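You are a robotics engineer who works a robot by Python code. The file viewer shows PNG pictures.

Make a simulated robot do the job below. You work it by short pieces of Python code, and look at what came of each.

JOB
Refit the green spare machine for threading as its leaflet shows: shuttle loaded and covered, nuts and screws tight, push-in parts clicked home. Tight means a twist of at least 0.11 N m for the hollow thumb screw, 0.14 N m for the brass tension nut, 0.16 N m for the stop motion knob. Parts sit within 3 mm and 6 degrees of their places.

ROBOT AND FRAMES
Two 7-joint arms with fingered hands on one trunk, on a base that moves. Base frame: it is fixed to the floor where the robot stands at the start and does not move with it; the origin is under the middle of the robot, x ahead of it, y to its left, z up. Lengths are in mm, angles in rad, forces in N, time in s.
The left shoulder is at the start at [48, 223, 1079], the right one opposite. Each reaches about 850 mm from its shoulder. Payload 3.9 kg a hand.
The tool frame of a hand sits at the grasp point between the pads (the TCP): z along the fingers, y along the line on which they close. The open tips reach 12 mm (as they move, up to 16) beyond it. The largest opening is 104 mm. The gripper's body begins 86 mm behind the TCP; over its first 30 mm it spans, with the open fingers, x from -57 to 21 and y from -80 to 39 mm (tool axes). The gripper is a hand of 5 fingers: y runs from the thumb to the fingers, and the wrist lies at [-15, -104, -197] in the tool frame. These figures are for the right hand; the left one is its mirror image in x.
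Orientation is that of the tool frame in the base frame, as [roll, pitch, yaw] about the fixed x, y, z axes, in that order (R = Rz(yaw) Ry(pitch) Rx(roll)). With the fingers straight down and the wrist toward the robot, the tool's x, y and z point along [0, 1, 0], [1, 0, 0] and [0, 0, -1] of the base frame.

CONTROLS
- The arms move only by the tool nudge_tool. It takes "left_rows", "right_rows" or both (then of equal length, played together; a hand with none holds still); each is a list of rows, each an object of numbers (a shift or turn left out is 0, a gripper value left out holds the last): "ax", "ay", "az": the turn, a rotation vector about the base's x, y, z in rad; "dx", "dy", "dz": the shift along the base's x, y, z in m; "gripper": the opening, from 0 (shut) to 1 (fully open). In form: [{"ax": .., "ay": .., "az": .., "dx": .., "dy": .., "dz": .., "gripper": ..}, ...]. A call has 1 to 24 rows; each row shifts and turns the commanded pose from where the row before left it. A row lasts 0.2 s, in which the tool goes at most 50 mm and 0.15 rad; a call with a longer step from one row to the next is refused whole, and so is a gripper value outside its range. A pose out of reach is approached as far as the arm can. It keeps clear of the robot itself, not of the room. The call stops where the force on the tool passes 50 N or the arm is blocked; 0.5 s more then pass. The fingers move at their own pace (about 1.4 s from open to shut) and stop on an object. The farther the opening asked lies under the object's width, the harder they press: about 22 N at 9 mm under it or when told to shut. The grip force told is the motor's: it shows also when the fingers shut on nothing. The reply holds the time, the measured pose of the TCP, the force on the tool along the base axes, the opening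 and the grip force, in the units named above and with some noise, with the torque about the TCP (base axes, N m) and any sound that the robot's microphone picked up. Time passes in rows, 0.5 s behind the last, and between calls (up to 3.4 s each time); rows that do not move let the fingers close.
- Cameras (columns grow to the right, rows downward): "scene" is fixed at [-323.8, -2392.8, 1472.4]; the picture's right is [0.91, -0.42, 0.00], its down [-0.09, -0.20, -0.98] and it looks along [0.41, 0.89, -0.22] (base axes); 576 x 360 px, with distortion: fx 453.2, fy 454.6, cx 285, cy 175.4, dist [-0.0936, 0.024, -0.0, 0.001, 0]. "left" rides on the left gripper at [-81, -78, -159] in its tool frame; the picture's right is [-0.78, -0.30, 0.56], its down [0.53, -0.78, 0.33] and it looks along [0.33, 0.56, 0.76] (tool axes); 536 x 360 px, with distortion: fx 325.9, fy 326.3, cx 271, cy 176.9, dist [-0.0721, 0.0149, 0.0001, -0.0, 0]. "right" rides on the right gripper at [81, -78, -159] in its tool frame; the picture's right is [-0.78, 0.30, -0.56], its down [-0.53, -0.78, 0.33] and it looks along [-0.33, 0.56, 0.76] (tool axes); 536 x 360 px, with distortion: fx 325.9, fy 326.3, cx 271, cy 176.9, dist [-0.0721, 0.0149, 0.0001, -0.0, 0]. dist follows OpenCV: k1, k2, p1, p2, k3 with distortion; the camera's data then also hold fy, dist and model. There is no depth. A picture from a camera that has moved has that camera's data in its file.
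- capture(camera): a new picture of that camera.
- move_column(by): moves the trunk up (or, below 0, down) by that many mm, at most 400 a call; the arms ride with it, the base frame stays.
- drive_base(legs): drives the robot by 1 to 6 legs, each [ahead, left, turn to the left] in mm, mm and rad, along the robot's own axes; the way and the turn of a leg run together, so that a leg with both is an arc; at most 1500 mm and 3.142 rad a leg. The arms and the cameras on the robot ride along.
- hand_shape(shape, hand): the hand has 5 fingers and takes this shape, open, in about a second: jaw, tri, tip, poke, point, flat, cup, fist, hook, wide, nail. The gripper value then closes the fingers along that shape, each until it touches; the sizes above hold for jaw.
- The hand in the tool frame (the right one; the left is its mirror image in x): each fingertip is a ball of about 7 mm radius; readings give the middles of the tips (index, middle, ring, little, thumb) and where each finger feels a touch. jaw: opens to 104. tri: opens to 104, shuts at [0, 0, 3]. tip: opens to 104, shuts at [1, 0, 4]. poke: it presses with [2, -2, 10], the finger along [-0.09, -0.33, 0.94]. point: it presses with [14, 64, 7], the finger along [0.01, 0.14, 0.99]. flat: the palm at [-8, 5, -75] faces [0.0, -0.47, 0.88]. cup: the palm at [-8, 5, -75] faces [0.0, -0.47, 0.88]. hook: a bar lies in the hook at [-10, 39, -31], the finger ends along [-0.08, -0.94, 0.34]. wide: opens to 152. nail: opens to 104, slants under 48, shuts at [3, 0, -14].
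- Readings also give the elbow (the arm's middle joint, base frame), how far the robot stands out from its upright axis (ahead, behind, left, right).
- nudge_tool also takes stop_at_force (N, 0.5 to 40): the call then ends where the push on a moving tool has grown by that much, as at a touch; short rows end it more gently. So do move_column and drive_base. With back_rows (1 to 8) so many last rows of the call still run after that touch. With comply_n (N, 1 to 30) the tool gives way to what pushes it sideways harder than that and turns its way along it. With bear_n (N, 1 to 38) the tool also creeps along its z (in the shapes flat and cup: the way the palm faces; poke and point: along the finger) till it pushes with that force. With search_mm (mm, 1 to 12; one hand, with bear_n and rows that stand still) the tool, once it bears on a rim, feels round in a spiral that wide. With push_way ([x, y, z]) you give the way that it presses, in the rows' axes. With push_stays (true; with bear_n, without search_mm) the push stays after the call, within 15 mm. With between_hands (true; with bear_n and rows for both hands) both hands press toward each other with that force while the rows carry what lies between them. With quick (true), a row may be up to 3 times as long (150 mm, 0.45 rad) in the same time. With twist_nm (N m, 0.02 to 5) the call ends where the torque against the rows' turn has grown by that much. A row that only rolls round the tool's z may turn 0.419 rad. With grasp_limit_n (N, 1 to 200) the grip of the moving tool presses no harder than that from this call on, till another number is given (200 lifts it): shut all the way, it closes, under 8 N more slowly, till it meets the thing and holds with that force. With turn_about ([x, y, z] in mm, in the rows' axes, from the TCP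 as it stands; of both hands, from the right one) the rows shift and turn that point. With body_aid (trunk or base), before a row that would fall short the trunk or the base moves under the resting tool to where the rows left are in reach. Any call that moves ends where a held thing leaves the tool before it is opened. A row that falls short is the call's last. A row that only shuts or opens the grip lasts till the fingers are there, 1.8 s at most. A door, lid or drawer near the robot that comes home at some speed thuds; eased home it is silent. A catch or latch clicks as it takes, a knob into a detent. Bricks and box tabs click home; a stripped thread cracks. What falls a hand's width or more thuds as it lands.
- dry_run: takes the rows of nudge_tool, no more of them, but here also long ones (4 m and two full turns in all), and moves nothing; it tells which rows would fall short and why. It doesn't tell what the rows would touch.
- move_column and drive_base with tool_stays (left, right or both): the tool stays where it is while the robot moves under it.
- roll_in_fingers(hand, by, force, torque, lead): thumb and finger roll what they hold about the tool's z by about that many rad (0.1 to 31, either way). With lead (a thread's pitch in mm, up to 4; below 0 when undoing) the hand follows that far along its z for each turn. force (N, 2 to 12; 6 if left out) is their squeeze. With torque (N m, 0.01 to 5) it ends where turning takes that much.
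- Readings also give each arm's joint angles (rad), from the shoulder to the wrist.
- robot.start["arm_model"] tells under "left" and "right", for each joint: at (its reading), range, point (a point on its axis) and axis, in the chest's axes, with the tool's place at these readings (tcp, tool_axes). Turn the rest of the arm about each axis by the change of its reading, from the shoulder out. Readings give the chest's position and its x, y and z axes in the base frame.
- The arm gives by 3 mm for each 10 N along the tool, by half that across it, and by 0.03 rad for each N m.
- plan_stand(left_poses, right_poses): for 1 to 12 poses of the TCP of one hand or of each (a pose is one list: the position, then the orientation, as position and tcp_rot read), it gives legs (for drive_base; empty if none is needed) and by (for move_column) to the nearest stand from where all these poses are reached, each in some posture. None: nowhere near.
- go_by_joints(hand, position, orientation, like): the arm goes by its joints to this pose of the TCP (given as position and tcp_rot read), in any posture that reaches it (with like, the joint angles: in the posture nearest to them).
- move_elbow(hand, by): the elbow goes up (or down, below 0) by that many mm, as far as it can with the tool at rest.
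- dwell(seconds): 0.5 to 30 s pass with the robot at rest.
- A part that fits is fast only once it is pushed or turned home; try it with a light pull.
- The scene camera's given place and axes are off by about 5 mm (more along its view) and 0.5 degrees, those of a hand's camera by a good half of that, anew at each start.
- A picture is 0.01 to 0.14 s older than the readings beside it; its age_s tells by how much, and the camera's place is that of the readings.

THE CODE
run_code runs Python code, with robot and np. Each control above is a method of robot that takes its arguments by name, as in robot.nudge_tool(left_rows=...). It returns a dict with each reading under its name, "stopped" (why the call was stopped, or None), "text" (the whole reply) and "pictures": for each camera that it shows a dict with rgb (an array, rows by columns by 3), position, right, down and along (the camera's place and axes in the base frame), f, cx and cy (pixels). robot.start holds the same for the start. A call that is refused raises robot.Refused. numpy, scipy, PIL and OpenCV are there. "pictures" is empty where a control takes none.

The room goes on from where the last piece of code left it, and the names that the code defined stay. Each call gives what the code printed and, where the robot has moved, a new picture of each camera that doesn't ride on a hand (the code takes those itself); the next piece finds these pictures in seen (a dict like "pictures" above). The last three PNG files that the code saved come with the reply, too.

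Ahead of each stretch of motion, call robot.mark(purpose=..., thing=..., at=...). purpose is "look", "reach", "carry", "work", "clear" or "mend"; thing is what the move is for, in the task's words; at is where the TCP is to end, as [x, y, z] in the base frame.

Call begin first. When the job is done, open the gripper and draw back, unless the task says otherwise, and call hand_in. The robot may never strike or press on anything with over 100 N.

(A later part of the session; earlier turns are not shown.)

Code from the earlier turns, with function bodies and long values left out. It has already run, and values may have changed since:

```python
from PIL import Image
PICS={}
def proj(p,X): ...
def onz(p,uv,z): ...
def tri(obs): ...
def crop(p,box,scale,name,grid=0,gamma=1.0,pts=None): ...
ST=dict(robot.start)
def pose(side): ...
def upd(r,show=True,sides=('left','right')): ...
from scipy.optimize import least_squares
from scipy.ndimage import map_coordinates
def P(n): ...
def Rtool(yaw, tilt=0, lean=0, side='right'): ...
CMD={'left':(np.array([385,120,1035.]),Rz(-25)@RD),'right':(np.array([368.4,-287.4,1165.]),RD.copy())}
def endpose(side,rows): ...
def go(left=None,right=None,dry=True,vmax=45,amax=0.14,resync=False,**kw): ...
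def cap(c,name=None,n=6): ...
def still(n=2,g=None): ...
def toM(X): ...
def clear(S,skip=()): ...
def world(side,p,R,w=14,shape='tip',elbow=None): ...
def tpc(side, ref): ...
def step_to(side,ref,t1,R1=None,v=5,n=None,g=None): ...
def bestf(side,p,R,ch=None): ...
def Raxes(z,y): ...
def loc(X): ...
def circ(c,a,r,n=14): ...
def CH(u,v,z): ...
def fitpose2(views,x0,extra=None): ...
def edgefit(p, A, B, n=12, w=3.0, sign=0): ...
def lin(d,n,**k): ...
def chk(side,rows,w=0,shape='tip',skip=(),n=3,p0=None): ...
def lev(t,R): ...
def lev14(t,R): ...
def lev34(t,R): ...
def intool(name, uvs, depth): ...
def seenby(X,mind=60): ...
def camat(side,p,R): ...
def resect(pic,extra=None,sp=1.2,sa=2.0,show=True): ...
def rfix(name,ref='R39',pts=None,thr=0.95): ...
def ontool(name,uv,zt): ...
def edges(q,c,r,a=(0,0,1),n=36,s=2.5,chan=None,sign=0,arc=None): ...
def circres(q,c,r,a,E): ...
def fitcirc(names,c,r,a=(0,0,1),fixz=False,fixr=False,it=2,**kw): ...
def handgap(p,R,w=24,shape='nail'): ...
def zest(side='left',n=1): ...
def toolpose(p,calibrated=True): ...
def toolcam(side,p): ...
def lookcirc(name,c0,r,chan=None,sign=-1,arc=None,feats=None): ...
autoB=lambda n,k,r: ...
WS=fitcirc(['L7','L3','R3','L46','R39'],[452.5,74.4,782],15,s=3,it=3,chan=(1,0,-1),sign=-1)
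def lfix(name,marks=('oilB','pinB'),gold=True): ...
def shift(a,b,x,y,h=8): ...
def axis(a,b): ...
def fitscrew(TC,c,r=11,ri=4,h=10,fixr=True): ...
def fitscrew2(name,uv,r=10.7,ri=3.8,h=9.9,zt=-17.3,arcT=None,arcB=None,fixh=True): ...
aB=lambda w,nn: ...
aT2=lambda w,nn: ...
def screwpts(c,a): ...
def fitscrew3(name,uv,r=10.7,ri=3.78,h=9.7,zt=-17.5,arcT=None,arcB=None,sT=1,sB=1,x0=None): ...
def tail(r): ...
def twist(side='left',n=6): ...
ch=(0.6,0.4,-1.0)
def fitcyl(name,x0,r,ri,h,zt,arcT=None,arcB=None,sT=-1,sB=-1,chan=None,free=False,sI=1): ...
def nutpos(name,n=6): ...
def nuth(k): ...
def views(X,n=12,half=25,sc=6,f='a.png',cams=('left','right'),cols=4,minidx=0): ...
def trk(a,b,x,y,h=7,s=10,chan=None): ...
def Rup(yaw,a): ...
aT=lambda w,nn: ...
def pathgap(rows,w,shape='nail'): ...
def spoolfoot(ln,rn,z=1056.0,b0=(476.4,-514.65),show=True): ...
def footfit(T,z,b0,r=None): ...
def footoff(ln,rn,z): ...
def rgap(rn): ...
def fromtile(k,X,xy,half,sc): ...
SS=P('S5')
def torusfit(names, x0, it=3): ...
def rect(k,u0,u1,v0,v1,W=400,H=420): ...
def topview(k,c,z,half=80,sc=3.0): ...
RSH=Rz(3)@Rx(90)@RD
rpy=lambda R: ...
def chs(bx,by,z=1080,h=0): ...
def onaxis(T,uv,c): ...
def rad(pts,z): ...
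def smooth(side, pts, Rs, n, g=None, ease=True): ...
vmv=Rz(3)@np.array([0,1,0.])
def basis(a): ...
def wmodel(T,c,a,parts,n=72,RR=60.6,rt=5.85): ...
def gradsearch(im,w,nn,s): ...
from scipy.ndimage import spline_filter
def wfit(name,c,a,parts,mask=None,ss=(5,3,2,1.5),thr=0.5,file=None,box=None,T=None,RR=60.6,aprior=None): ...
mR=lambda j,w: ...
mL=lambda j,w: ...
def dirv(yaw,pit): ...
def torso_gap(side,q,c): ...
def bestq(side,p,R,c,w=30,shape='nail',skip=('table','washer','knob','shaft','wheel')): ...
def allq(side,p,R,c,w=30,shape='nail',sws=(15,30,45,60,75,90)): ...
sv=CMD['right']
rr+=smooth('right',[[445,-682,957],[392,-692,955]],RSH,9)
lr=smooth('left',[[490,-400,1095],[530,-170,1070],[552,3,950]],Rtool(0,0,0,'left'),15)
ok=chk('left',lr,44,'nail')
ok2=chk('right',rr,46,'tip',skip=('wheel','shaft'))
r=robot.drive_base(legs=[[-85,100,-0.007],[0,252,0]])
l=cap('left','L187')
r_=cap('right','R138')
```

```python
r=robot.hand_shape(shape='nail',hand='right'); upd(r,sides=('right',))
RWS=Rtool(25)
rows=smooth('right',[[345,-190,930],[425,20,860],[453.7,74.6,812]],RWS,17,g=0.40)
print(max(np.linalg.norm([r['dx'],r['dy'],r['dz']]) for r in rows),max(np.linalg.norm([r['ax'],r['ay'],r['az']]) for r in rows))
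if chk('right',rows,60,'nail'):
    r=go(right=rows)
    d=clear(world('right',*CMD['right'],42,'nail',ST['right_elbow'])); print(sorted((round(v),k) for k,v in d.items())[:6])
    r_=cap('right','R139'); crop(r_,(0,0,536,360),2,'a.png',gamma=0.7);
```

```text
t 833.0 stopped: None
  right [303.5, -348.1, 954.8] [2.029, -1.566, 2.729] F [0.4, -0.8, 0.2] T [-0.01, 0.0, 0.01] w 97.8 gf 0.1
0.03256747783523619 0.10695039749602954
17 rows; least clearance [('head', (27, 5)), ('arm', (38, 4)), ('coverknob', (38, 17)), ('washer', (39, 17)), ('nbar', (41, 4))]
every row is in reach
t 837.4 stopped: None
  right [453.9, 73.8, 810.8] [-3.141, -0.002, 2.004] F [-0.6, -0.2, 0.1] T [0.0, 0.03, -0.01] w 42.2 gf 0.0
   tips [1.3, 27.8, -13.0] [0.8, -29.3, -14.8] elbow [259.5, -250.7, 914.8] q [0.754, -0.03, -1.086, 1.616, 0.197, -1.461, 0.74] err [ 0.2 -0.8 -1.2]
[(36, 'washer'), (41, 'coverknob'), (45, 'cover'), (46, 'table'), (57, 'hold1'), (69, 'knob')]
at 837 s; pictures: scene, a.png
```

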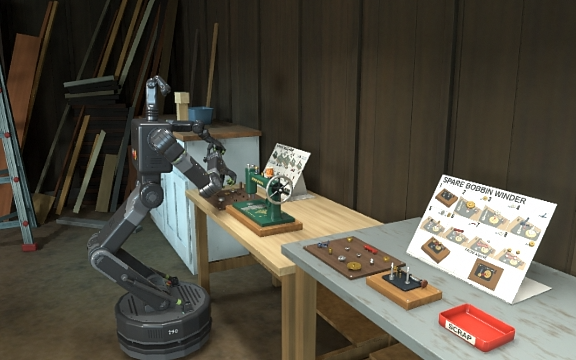

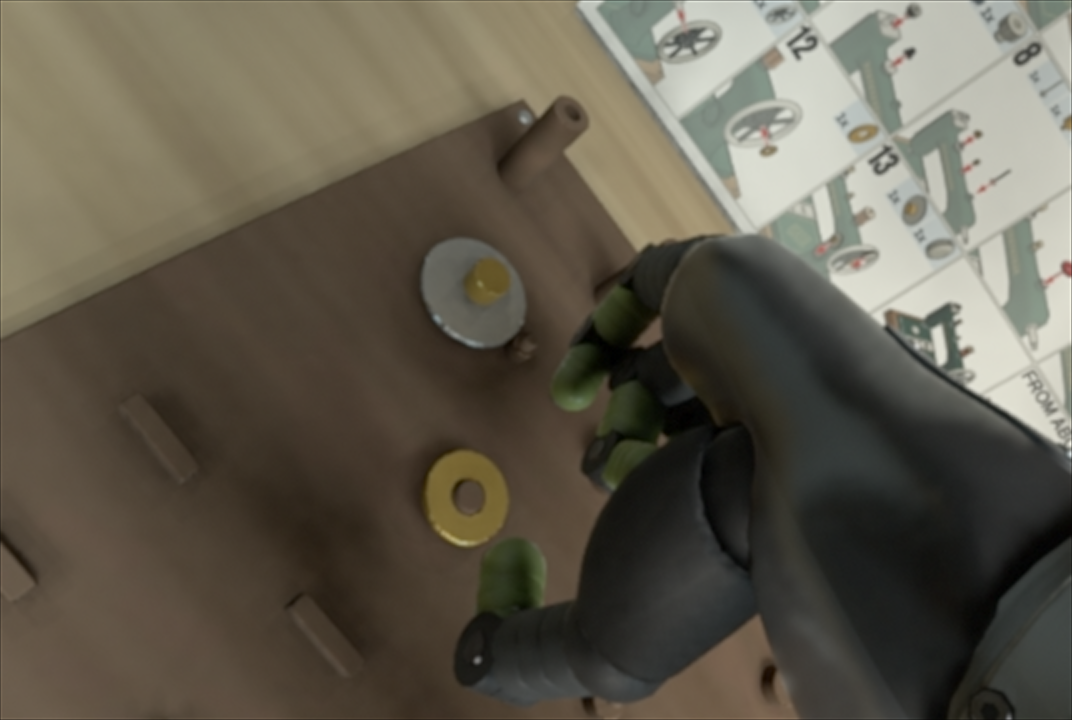

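```python
print(WS,ch)
w1=fitcirc(['R139','L106','L93','L92','L107'],[453.7,74.6,781],15,s=2,chan=ch,sign=-1,arc=None)
w2=fitcirc(['R139'],[453.7,74.6,781],15,s=2,chan=ch,sign=-1,fixz=True)
w3=fitcirc(['R139'],[453.7,74.6,781],6.2,s=2,chan=ch,sign=1,fixz=True)
t,R=toolpose(PICS['R139'],False); print(t,R.T@(w3[:3]-t))
A=crop(PICS['R139'],(203,218,263,278),9,None,grid=10,gamma=0.7); B=crop(PICS['R139'],(205,115,275,175),9,None,grid=10,gamma=0.7)
Image.fromarray(np.hstack([A,B])).save('a.png')
views((512,130,783),8,34,5,'b.png');
```

```text
[453.71  74.57 781.02  15.05] (0.6, 0.4, -1.0)
circle [453.27  73.9  781.95  14.97] rms px 0.87 {'R139': 36, 'L106': 36, 'L93': 35, 'L92': 36, 'L107': 12}
circle [453.25  74.45 781.    15.31] rms px 0.31 {'R139': 36}
circle [453.58  74.32 781.     6.11] rms px 0.22 {'R139': 36}
[454.29  73.24 810.75] [ 1.31 -0.13 29.74]
[(244, 'R139'), (273, 'L48'), (276, 'L63'), (300, 'L54'), (371, 'R13'), (462, 'L4'), (512, 'L0'), (566, 'R8')]
at 837 s; pictures: a.png, b.png
```

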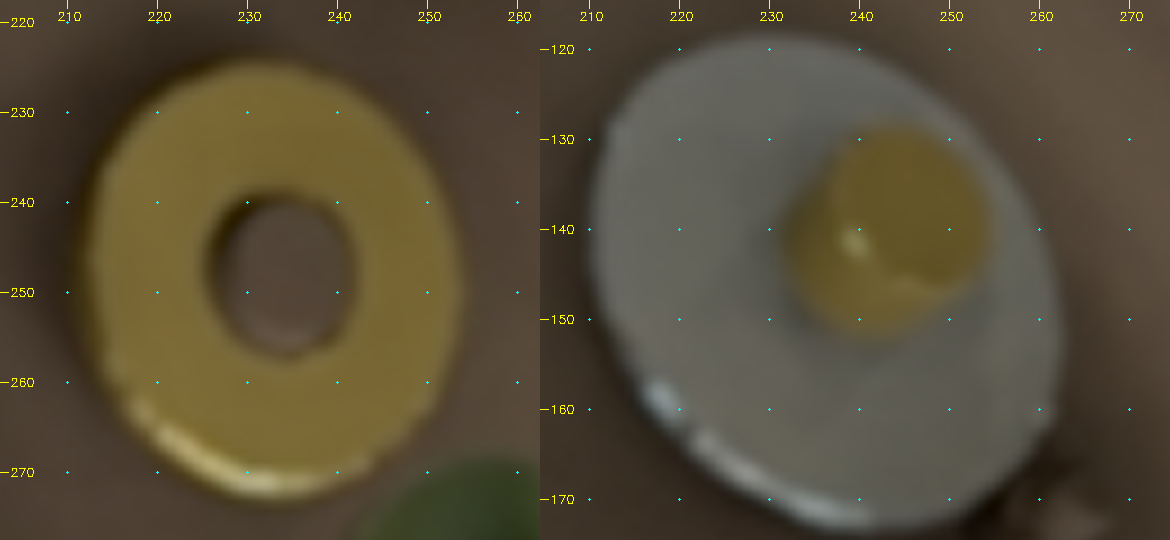

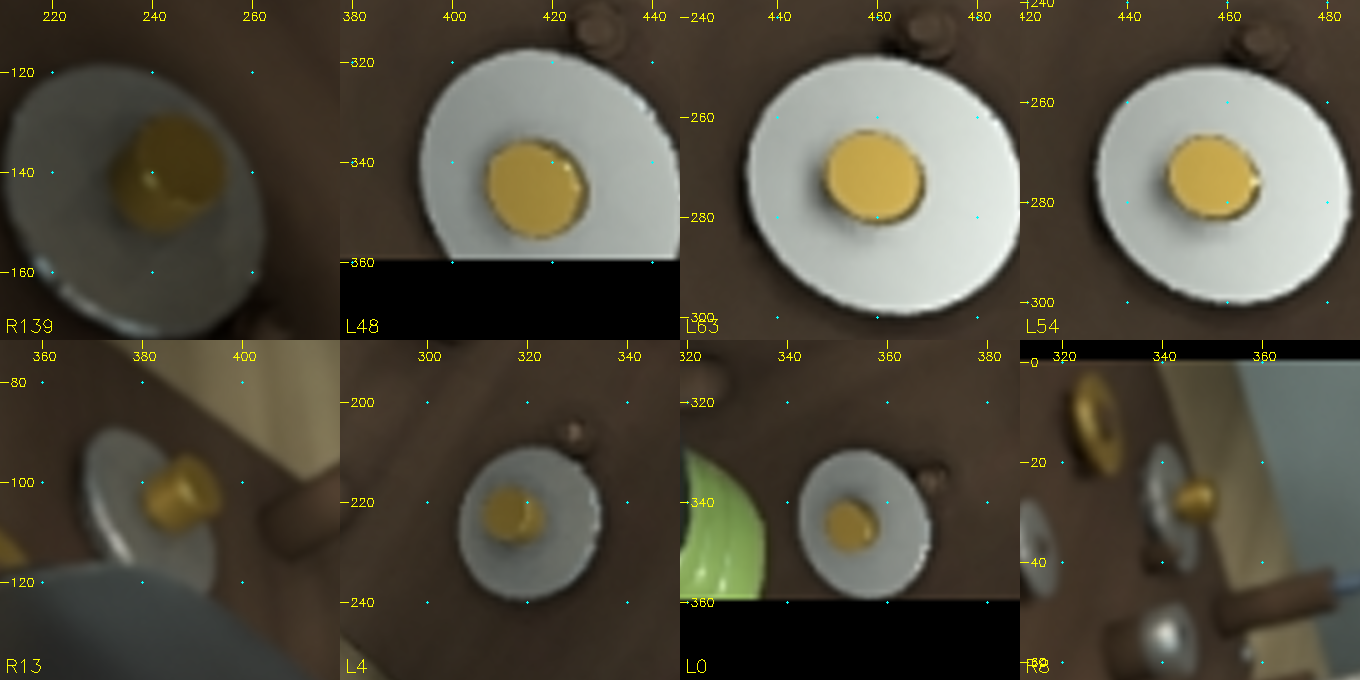

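```python
robot.mark(purpose='reach',thing='brass washer',at=[454.5,72.5,771])
d=R@np.array([-1.4,0.8,0])
r=go(right=lin(d+[0,0,-24],3)+lin([0,0,-14.5],4),stop_at_force=2.5)
r_=cap('right','R140'); t,R=toolpose(PICS['R140'],False)
w2=fitcirc(['R140'],[453.5,74.3,781.3],15,s=2.5,chan=ch,sign=-1,fixz=True)
w3=fitcirc(['R140'],[453.5,74.3,781.3],6.2,s=2.5,chan=ch,sign=1,fixz=True)
print(t,R.T@(w3[:3]-t),R.T@(w2[:3]-t))
crop(r_,(200,170,330,320),7,'a.png',grid=10,gamma=0.6);
```

```text
t 839.5 stopped: None
  right [455.3, 72.7, 773.2] [-3.14, -0.002, 2.004] F [-0.2, -0.6, -0.1] T [0.01, -0.02, 0.02] w 42.2 gf 0.0
   tips [1.3, 27.8, -13.0] [0.8, -29.3, -14.8] elbow [245.9, -259.3, 905.4] q [0.705, -0.016, -1.11, 1.555, 0.161, -1.363, 0.744] err [ 0.28 -0.97 -0.3 ]
circle [453.56  74.7  781.3   15.14] rms px 0.60 {'R140': 36}
circle [453.86  74.34 781.3    5.87] rms px 0.42 {'R140': 36}
[455.72  70.98 772.22] [ 3.83 -0.3  -9.07] [ 4.28 -0.42 -9.07]
at 840 s; pictures: scene, a.png
```

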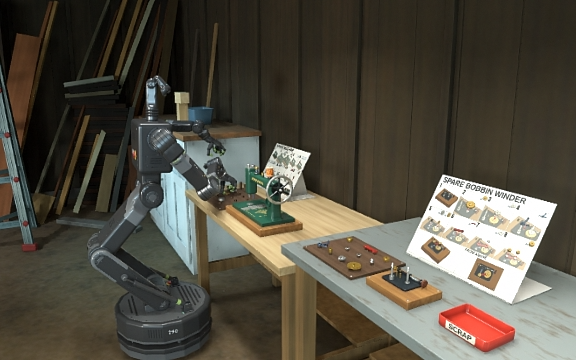

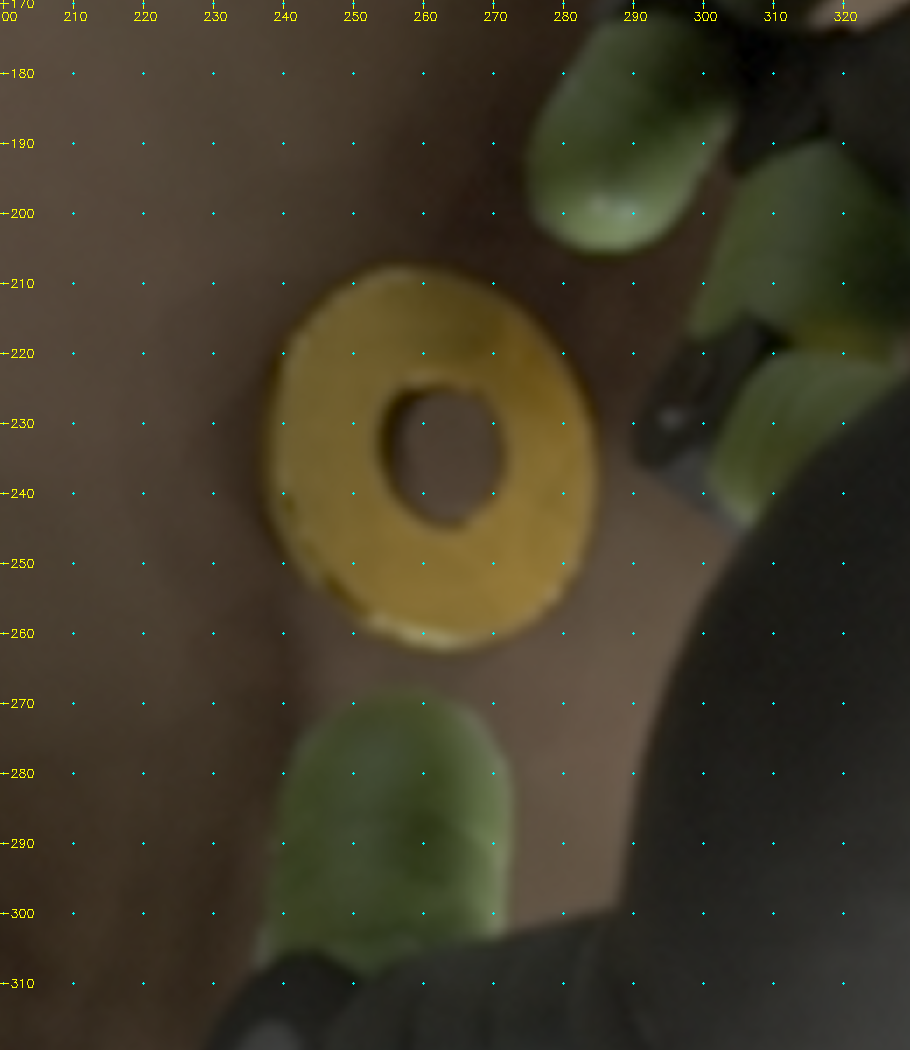

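```python
d=R@np.array([1.7,0.3,0])
r=go(right=lin(d+[0,0,-1.6],2)+still(1)+still(3,0.0),grasp_limit_n=6)
r_=cap('right','R141'); t,R=toolpose(PICS['R141'],False)
w3=fitcirc(['R141'],[453.5,74.3,781.3],6.2,s=2.5,chan=ch,sign=1,fixz=True); print(t,R.T@(w3[:3]-t))
crop(r_,(200,170,330,320),7,'a.png',grid=10,gamma=0.6);
```

```text
t 842.3 stopped: None
  right [454.4, 71.9, 773.1] [-3.141, -0.003, 2.004] F [-0.4, -1.0, 2.4] T [0.03, 0.01, -0.01] w 23.4 gf 5.4
   tips [1.7, 17.7, -13.7] [2.2, -21.1, -14.7] elbow [246.3, -258.4, 906.7] q [0.703, -0.017, -1.112, 1.552, 0.157, -1.358, 0.745] err [-0.17 -3.44  1.2 ]
   > left_mean force: [0.17, 0.21, 0.06]
   > right_mean force: [-0.04, -0.23, 1.11]
   > right_touch: [[0.5, 13.5, -8.7], -, -, -, [0.5, -14.9, -7.8]]
circle [451.9   73.8  781.3    6.06] rms px 0.45 {'R141': 36}
[453.07  71.8  771.26] [  2.32  -0.23 -10.03]
at 842 s; pictures: scene, a.png
```

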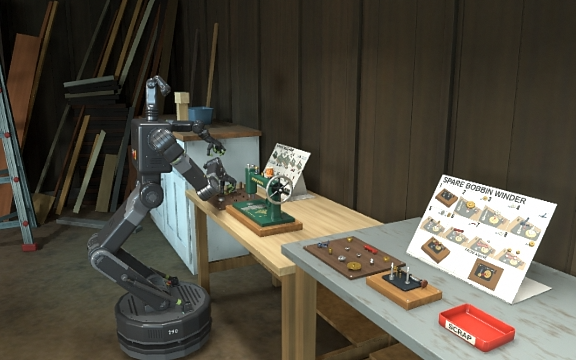

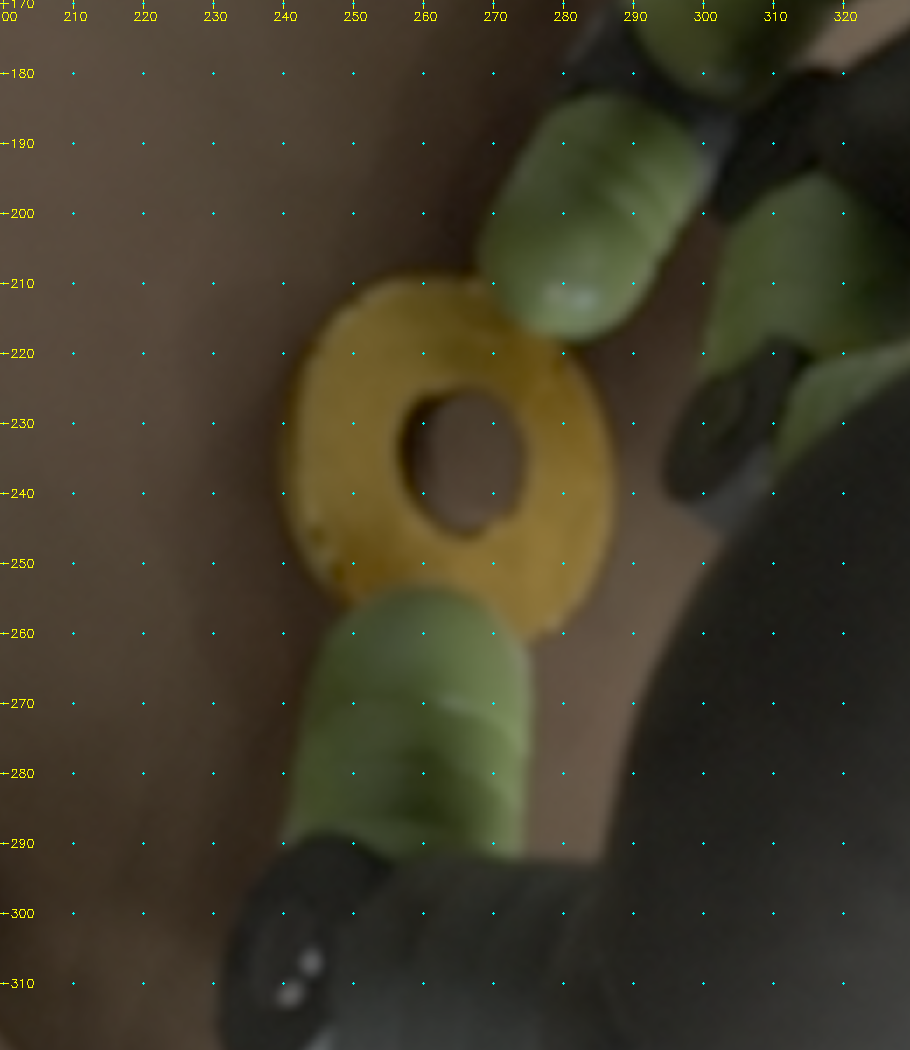

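```python
robot.mark(purpose='carry',thing='brass washer',at=[483,-650,960])
r=go(right=lin([0,0,6],2)+lin([0,0,24],3))
r_=cap('right','R142'); t,R=toolpose(PICS['R142'],False)
def circfit(name,c,a,parts,mask=None,ss=(3,2,1.5),**k):
    # in the tool frame of that picture's hand
    T=toolcam(PICS[name]['cam'],PICS[name]); c,a=wfit(name,np.array(c,float),a,parts,mask=mask,ss=ss,T=T,**k); print('   tool frame c',c.round(2),'axis',a.round(3)); return c,a
cw,aw=circfit('R142',[2.3,-0.5,-9.5],[0,0,1],[(0,15.0),(0,6.25)],mask=lambda j,w:j==1 or (w[0]>265 and 222<w[1]<258),aprior=5,file='a.png',box=(210,180,320,300))
```

```text
t 843.7 stopped: None
  right [454.9, 74.1, 800.4] [-3.14, -0.002, 2.004] F [1.1, 0.1, -0.3] T [-0.01, 0.0, -0.03] w 23.2 gf 5.6
   tips [2.0, 19.8, -13.3] [2.9, -21.5, -14.7] elbow [254.0, -252.5, 911.7] q [0.733, -0.028, -1.086, 1.602, 0.182, -1.436, 0.733] err [ 0.33 -1.24 -1.5 ]
   > right_touch: [[0.0, 14.1, -8.0], -, -, -, [0.7, -14.8, -6.5]]
R142 c [ 1.92  0.77 -7.81] yaw 137.99 pitch 83.92 n 82 med px 0.11 sd [0.4  0.39 0.81 1.25 1.66]
   tool frame c [ 1.92  0.77 -7.81] axis [-0.07 -0.08  0.99]
at 844 s; pictures: scene, a.png
```

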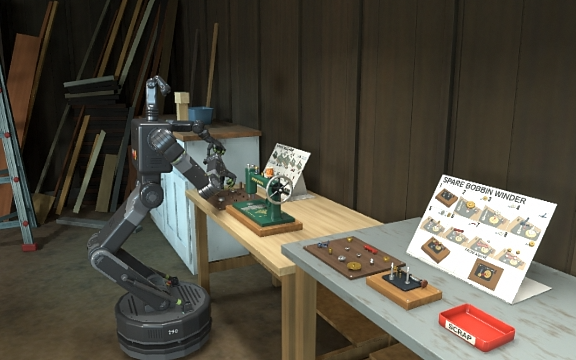

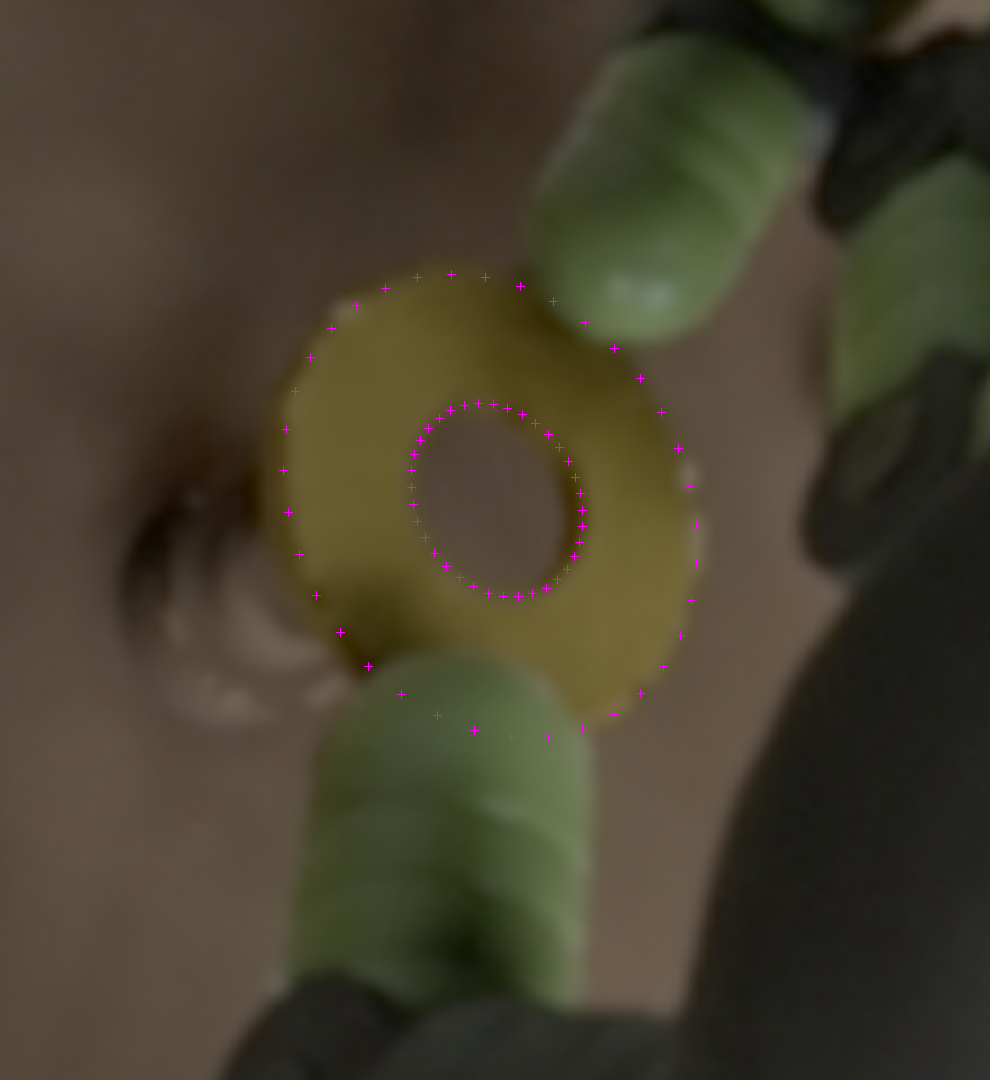

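```python
def washfit(name,c,a,th=3.0,ro=15.0,ri=6.2,fixa=False,file=None,box=(215,185,315,285),hole=True,occ=None,zs=30,chan=ch):
    p=PICS[name]; T=toolcam(p['cam'],p); g=spline_filter(p['rgb'].astype(float)@np.array(chan)); a0,e,f=basis(a); x=np.r_[c,0,0].astype(float); n=72
    tips=np.array(p['tips'])[[0,4]]; tuv=proj(T,tips)
    def model(x):
        aa=a0+x[3]/100*e+x[4]/100*f; aa/=np.linalg.norm(aa); e1=e-(e@aa)*aa; e1/=np.linalg.norm(e1); f1=np.cross(aa,e1); t_=np.linspace(0,2*np.pi,n,endpoint=False); er=np.cos(t_)[:,None]*e1+np.sin(t_)[:,None]*f1
        near=(er@(T['position']-x[:3])>0)[:,None]
        return [proj(T,x[:3]+ro*er+np.where(near,th,0)*aa),proj(T,x[:3]+ri*er+np.where(near,0,th)*aa)],aa,er
    for s in(3,2,1.5):
        M,aa,er=model(x); rec=[]; ts=np.arange(-s,s+.01,.1)
        for j,uv in enumerate(M[:2 if hole else 1]):
            for i,w in enumerate(uv):
                if np.linalg.norm(tuv-w,axis=1).min()<20 and j==0: continue
                if occ and occ(j,w): continue
                tg=proj(T,x[:3]+(ro,ri)[j]*er[[(i+1)%n,i-1]]); tg=tg[0]-tg[1]; nn=np.array([tg[1],-tg[0]]); nn/=np.linalg.norm(nn); nn*=np.sign(nn@(w-proj(T,x[:3])[0]))
                v=map_coordinates(g,[w[1]+ts*nn[1],w[0]+ts*nn[0]],order=3,prefilter=False); dv=np.gradient(v)*(-1,1)[j]; k=np.argmax(dv)
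                if 0<k<len(ts)-1 and dv[k]>0.25: rec.append((j,i,w+ts[k]*nn,nn))
        def fn(y):
            M=model(y)[0]; return np.r_[np.array([(M[j][i]-q)@nn-(y[5] if j==0 else -y[5]) for j,i,q,nn in rec])/0.2,y[3:5]/(0.01 if fixa else 30),(y[2]-c[2])/zs,y[5]/1.0]
        S=least_squares(fn,np.r_[x,0],loss='soft_l1'); x=S.x[:5]
    M,aa,_=model(x); sd=np.sqrt(np.diag(np.linalg.inv(S.jac.T@S.jac))); print(name,'c',x[:3].round(2),'axis',aa.round(3),'bias %.2f'%S.x[5],'n',len(rec),'med %.2f'%(0.2*np.median(np.abs(S.fun))),'sd',sd.round(2))
    if file: crop(p,box,1000//(box[2]-box[0]),file,gamma=0.6,pts=np.vstack(M)[::2])
    return x[:3],aa
washfit('R140',[3.8,-0.3,-9],[0,0,1],hole=False); washfit('R141',[2.3,-0.3,-10],[0,0,1],hole=False); washfit('R142',[2.3,-0.3,-9],[0,0,1],hole=False); washfit('R142',[2.3,-0.3,-9],[0,0,1],file='a.png')
A=crop(PICS['R141'],(230,195,300,275),7,None,grid=10,gamma=0.6); B=crop(PICS['R142'],(230,195,300,275),7,None,grid=10,gamma=0.6)
Image.fromarray(np.hstack([A,B])).save('b.png')
```

```text
R140 c [ 2.43  1.27 -6.68] axis [ 0.04 -0.01  1.  ] bias -0.16 n 69 med 0.16 sd [2.78 2.82 5.73 1.33 0.79 0.99]
R141 c [  3.35  -1.79 -12.99] axis [0.14 0.05 0.99] bias -0.11 n 41 med 0.18 sd [2.67 2.65 5.38 1.55 1.1  0.99]
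R142 c [ 2.44  0.02 -9.57] axis [ 0.03 -0.05  1.  ] bias -0.18 n 41 med 0.15 sd [2.77 2.75 5.61 1.43 1.57 1.  ]
R142 c [ 2.53  0.29 -9.32] axis [-0.03 -0.04  1.  ] bias 0.32 n 101 med 0.18 sd [0.23 0.24 0.48 0.72 0.79 0.04]
at 844 s; pictures: a.png, b.png
```

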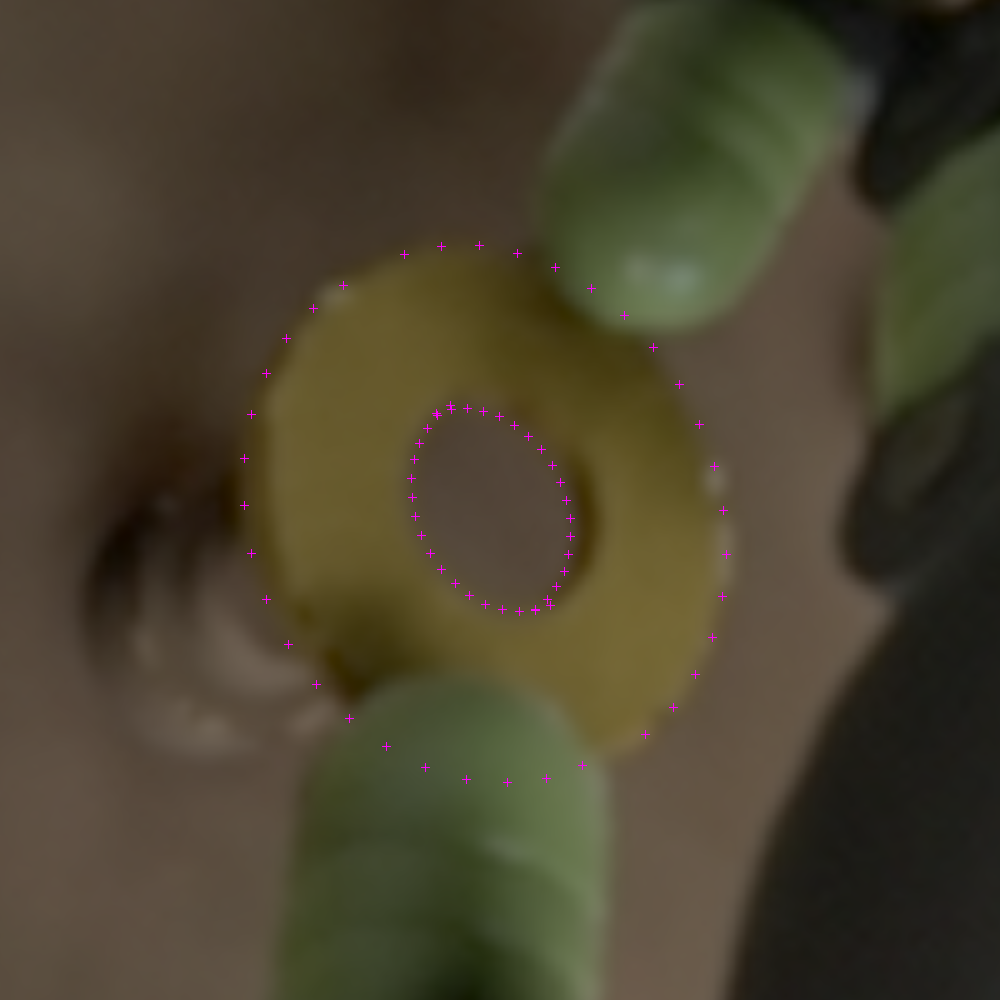

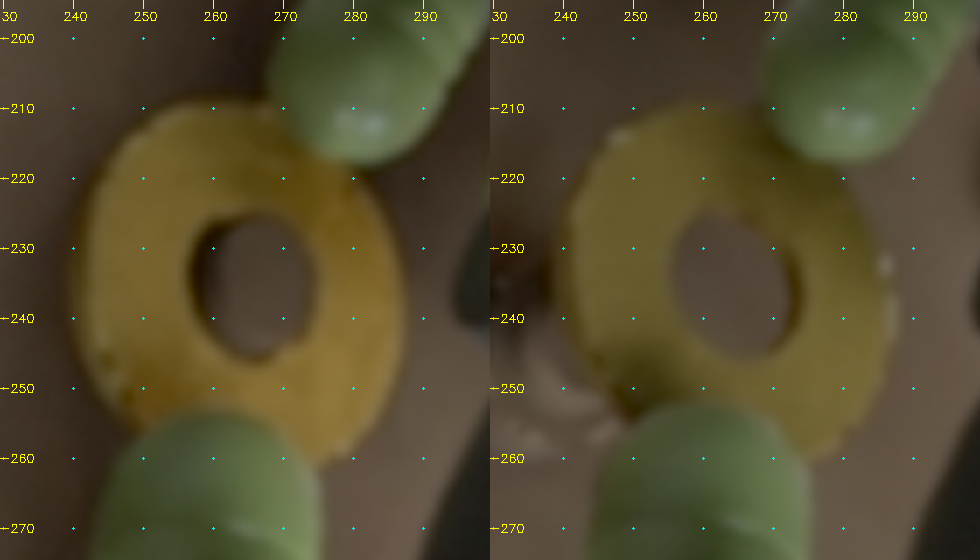

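```python
rows=smooth('right',[[420,10,865],[335,-190,930],[300,-347,957]],RSH,17)
if chk('right',rows,24,'nail'):
    r=go(right=rows)
    if not r['stopped']:
        r=robot.drive_base(legs=[[15,-213,0]]); upd(r); tail(r)
        print(r['robot x, y, heading'],r['chest position'],r['right_joint angles'])
        for s in('left','right'): CMD[s]=pose(s)
l=cap('left','L188'); r_=cap('right','R143')
crop(l,(0,0,536,360),2,'a.png'); crop(r_,(0,0,536,360),2,'b.png');
```

```text
17 rows; least clearance [('washer', (32, 1)), ('head', (40, 10)), ('table', (44, 1)), ('cover', (49, 1)), ('coverknob', (50, 1))]
every row is in reach
t 848.2 stopped: None
  right [300.6, -349.2, 955.7] [1.76, -1.569, 3.011] F [-0.6, -0.3, 0.3] T [-0.02, -0.01, 0.02] w 22.5 gf 6.0
   tips [2.0, 19.8, -13.3] [0.9, -20.1, -14.7] elbow [-86.4, -482.4, 935.6] q [-0.532, 0.639, 0.562, 1.951, 2.342, -1.162, 0.068] err [ 0.6 -2.2 -1.3]
   > right_touch: [[-2.1, 15.0, -7.0], -, -, -, [-0.6, -14.8, -7.3]]
t 850.3 stopped: None
  left [485.3, 133.1, 950.4] [3.138, -0.001, 1.561] F [-1.1, -0.2, 0.0] T [0.03, 0.03, 0.03] w 43.6 gf 0.1
  right [312.9, -560.1, 954.3] [-1.176, -1.57, -0.34] F [0.1, 0.4, 0.1] T [0.0, -0.01, 0.01] w 22.6 gf 5.4
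right_touch: [[-1.2, 14.5, -6.4], -, -, -, [0.4, -15.1, -6.9]]
[34.8, -267.8, -0.003] [13.4, -268.0, 1159.4] [-0.532, 0.637, 0.562, 1.951, 2.342, -1.162, 0.068]
at 850 s; pictures: scene, a.png, b.png
```

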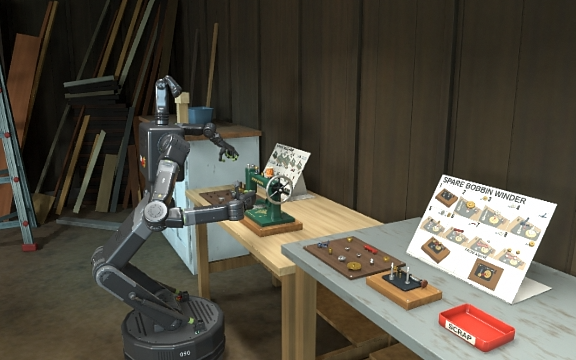

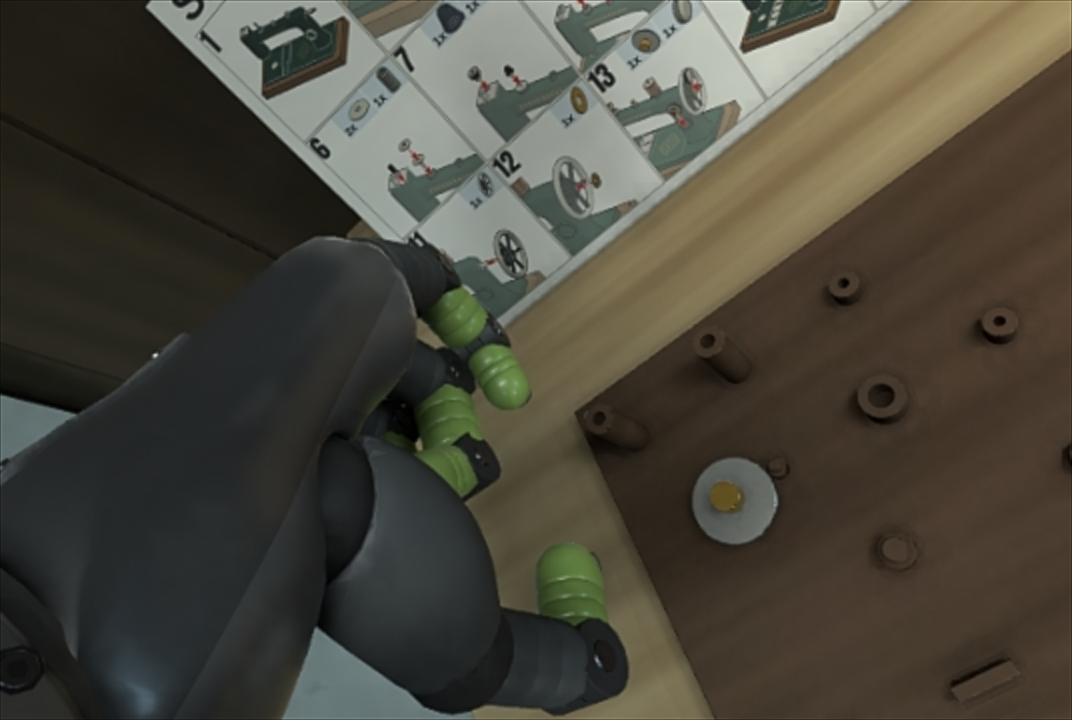

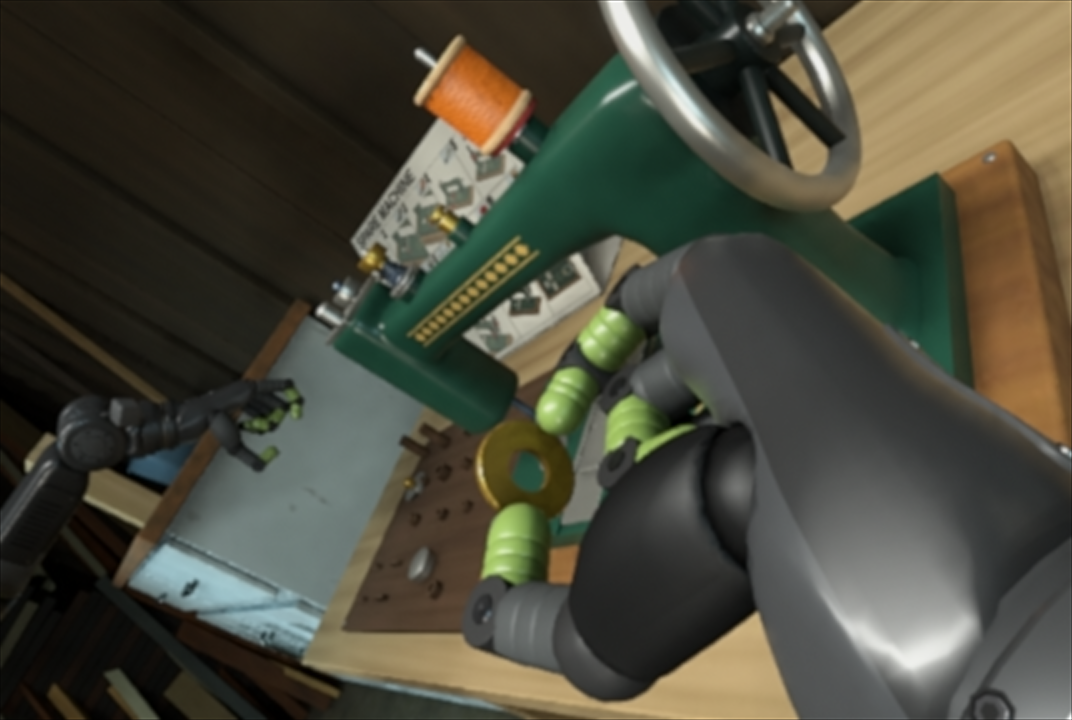

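```python
TIP=np.array([481.5,-634.5,960.])
tgt=TIP-vmv*20-RSH@np.array([2.5,0,-6.3])
rows=smooth('right',[[345,-635,956],[420,-668,957],tgt],RSH,11)
if chk('right',rows,24,'nail'):
    r=go(right=rows)
    r_=cap('right','R144'); t,R=toolpose(PICS['R144'],False); print(t,R.round(3))
    cw,aw=washfit('R144',[2.5,0.2,-9.3],[0,0,1])
    crop(r_,(0,0,536,360),2,'b.png'); crop(r_,(190,180,310,290),9,'a.png',grid=10,gamma=0.6);
```

```text
11 rows; least clearance [('shaft', (18, 11)), ('wheel', (28, 3)), ('arm', (60, 11)), ('pillar', (60, 11)), ('bed', (96, 2))]
every row is in reach
t 853.7 stopped: None
  right [481.9, -647.9, 958.7] [0.156, -1.568, -1.671] F [0.0, 0.0, 0.2] T [0.0, 0.01, 0.02] w 22.3 gf 6.4
   tips [2.0, 19.8, -13.3] [1.7, -19.8, -15.5] elbow [108.2, -735.7, 950.0] q [0.216, 0.841, 0.133, 1.236, 2.349, -1.318, 0.031] err [-0.32  0.28  1.2 ]
   > right_touch: [[-2.0, 13.9, -7.4], -, -, -, [-0.1, -15.7, -6.4]]
[ 481.36 -648.14  958.9 ] [[ 0.    1.   -0.06]
 [-0.    0.06  1.  ]
 [ 1.   -0.    0.  ]]
R144 c [  3.42  -1.01 -11.87] axis [-0.23  0.08  0.97] bias 0.56 n 57 med 0.20 sd [1.3  1.6  3.05 4.28 2.64 0.22]
at 854 s; pictures: scene, b.png, a.png
```

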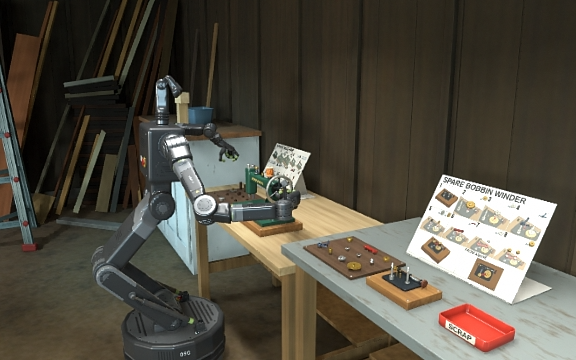

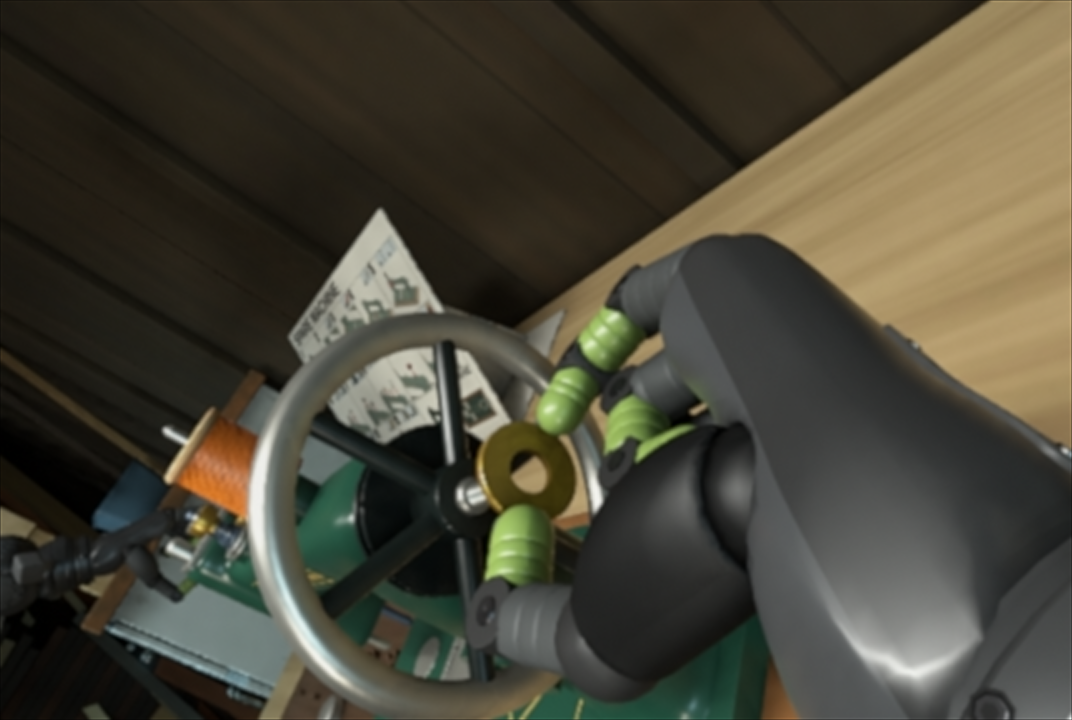

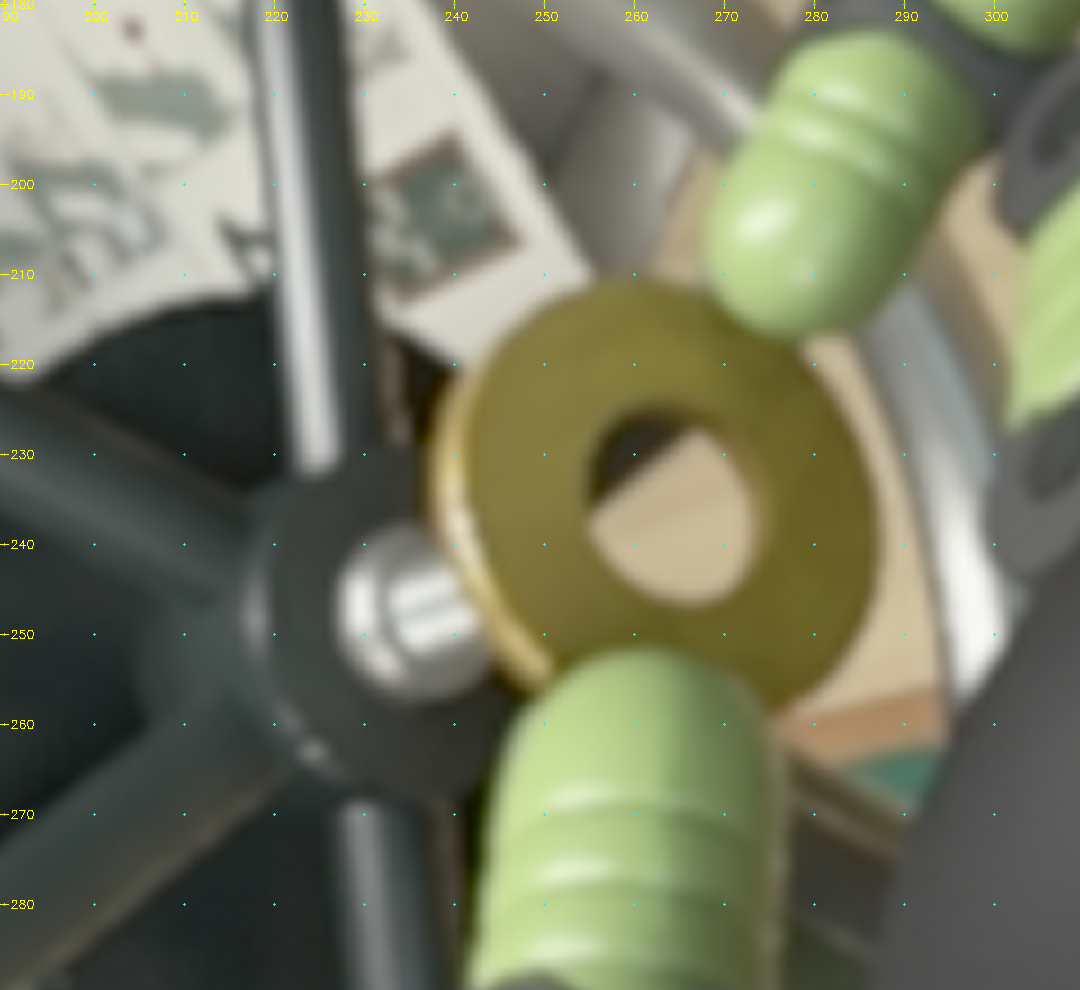

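```python
TC=toolcam('right',PICS['R144'])
mW=lambda j,w: w[0]<255 or w[1]<195
cWh,aWh=circfit('R144',R.T@(np.array([480.3,-611.5,960])-t),R.T@vmv,['O','I'],mask=mW,ss=(5,3,2,1.5),RR=61.2,aprior=1.0,file='b.png',box=(110,140,340,360))
print('world',t+R@cWh, 'hub face ->',proj(TC,cWh-7.4*aWh),'shoulder',proj(TC,cWh-10.4*aWh))
print('shaft at hub face by ray',ontool('R144',(235.3,247.8),cWh[2]-8.9))
cw,aw=circfit('R144',[2.5,0.2,-9.3],[0,0,1],[(0,15.0),(0,6.2)],mask=lambda j,w:(j==1 and (w[0]<266)) or (j==0 and not(w[1]>252 and w[0]<278) and not(w[1]<220 and w[0]>266)),aprior=10,file='a.png',box=(225,195,305,275))
for z in(-8.5,-9.3,-10): print(ontool('R144',(264.7,235.5),z))
```

```text
R144 c [-0.51  0.91 37.66] yaw 6.14 pitch 89.05 n 53 med px 0.25 sd [0.09 0.1  0.35 0.6  0.78]
   tool frame c [-0.51  0.91 37.66] axis [-0.    0.02  1.  ]
world [ 480.17 -610.48  958.42] hub face -> [[236.19 248.21]] shoulder [[238.36 247.51]]
shaft at hub face by ray [ 0.81  0.12 28.76]
R144 c [  5.75  -3.38 -16.06] yaw 104.53 pitch 72.15 n 77 med px 0.20 sd [0.26 0.28 0.56 1.61 1.81]
   tool frame c [  5.75  -3.38 -16.06] axis [-0.3  -0.08  0.95]
[ 2.25  0.08 -8.5 ]
[ 2.65 -0.32 -9.3 ]
[  3.    -0.67 -10.  ]
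at 854 s; pictures: b.png, a.png
```

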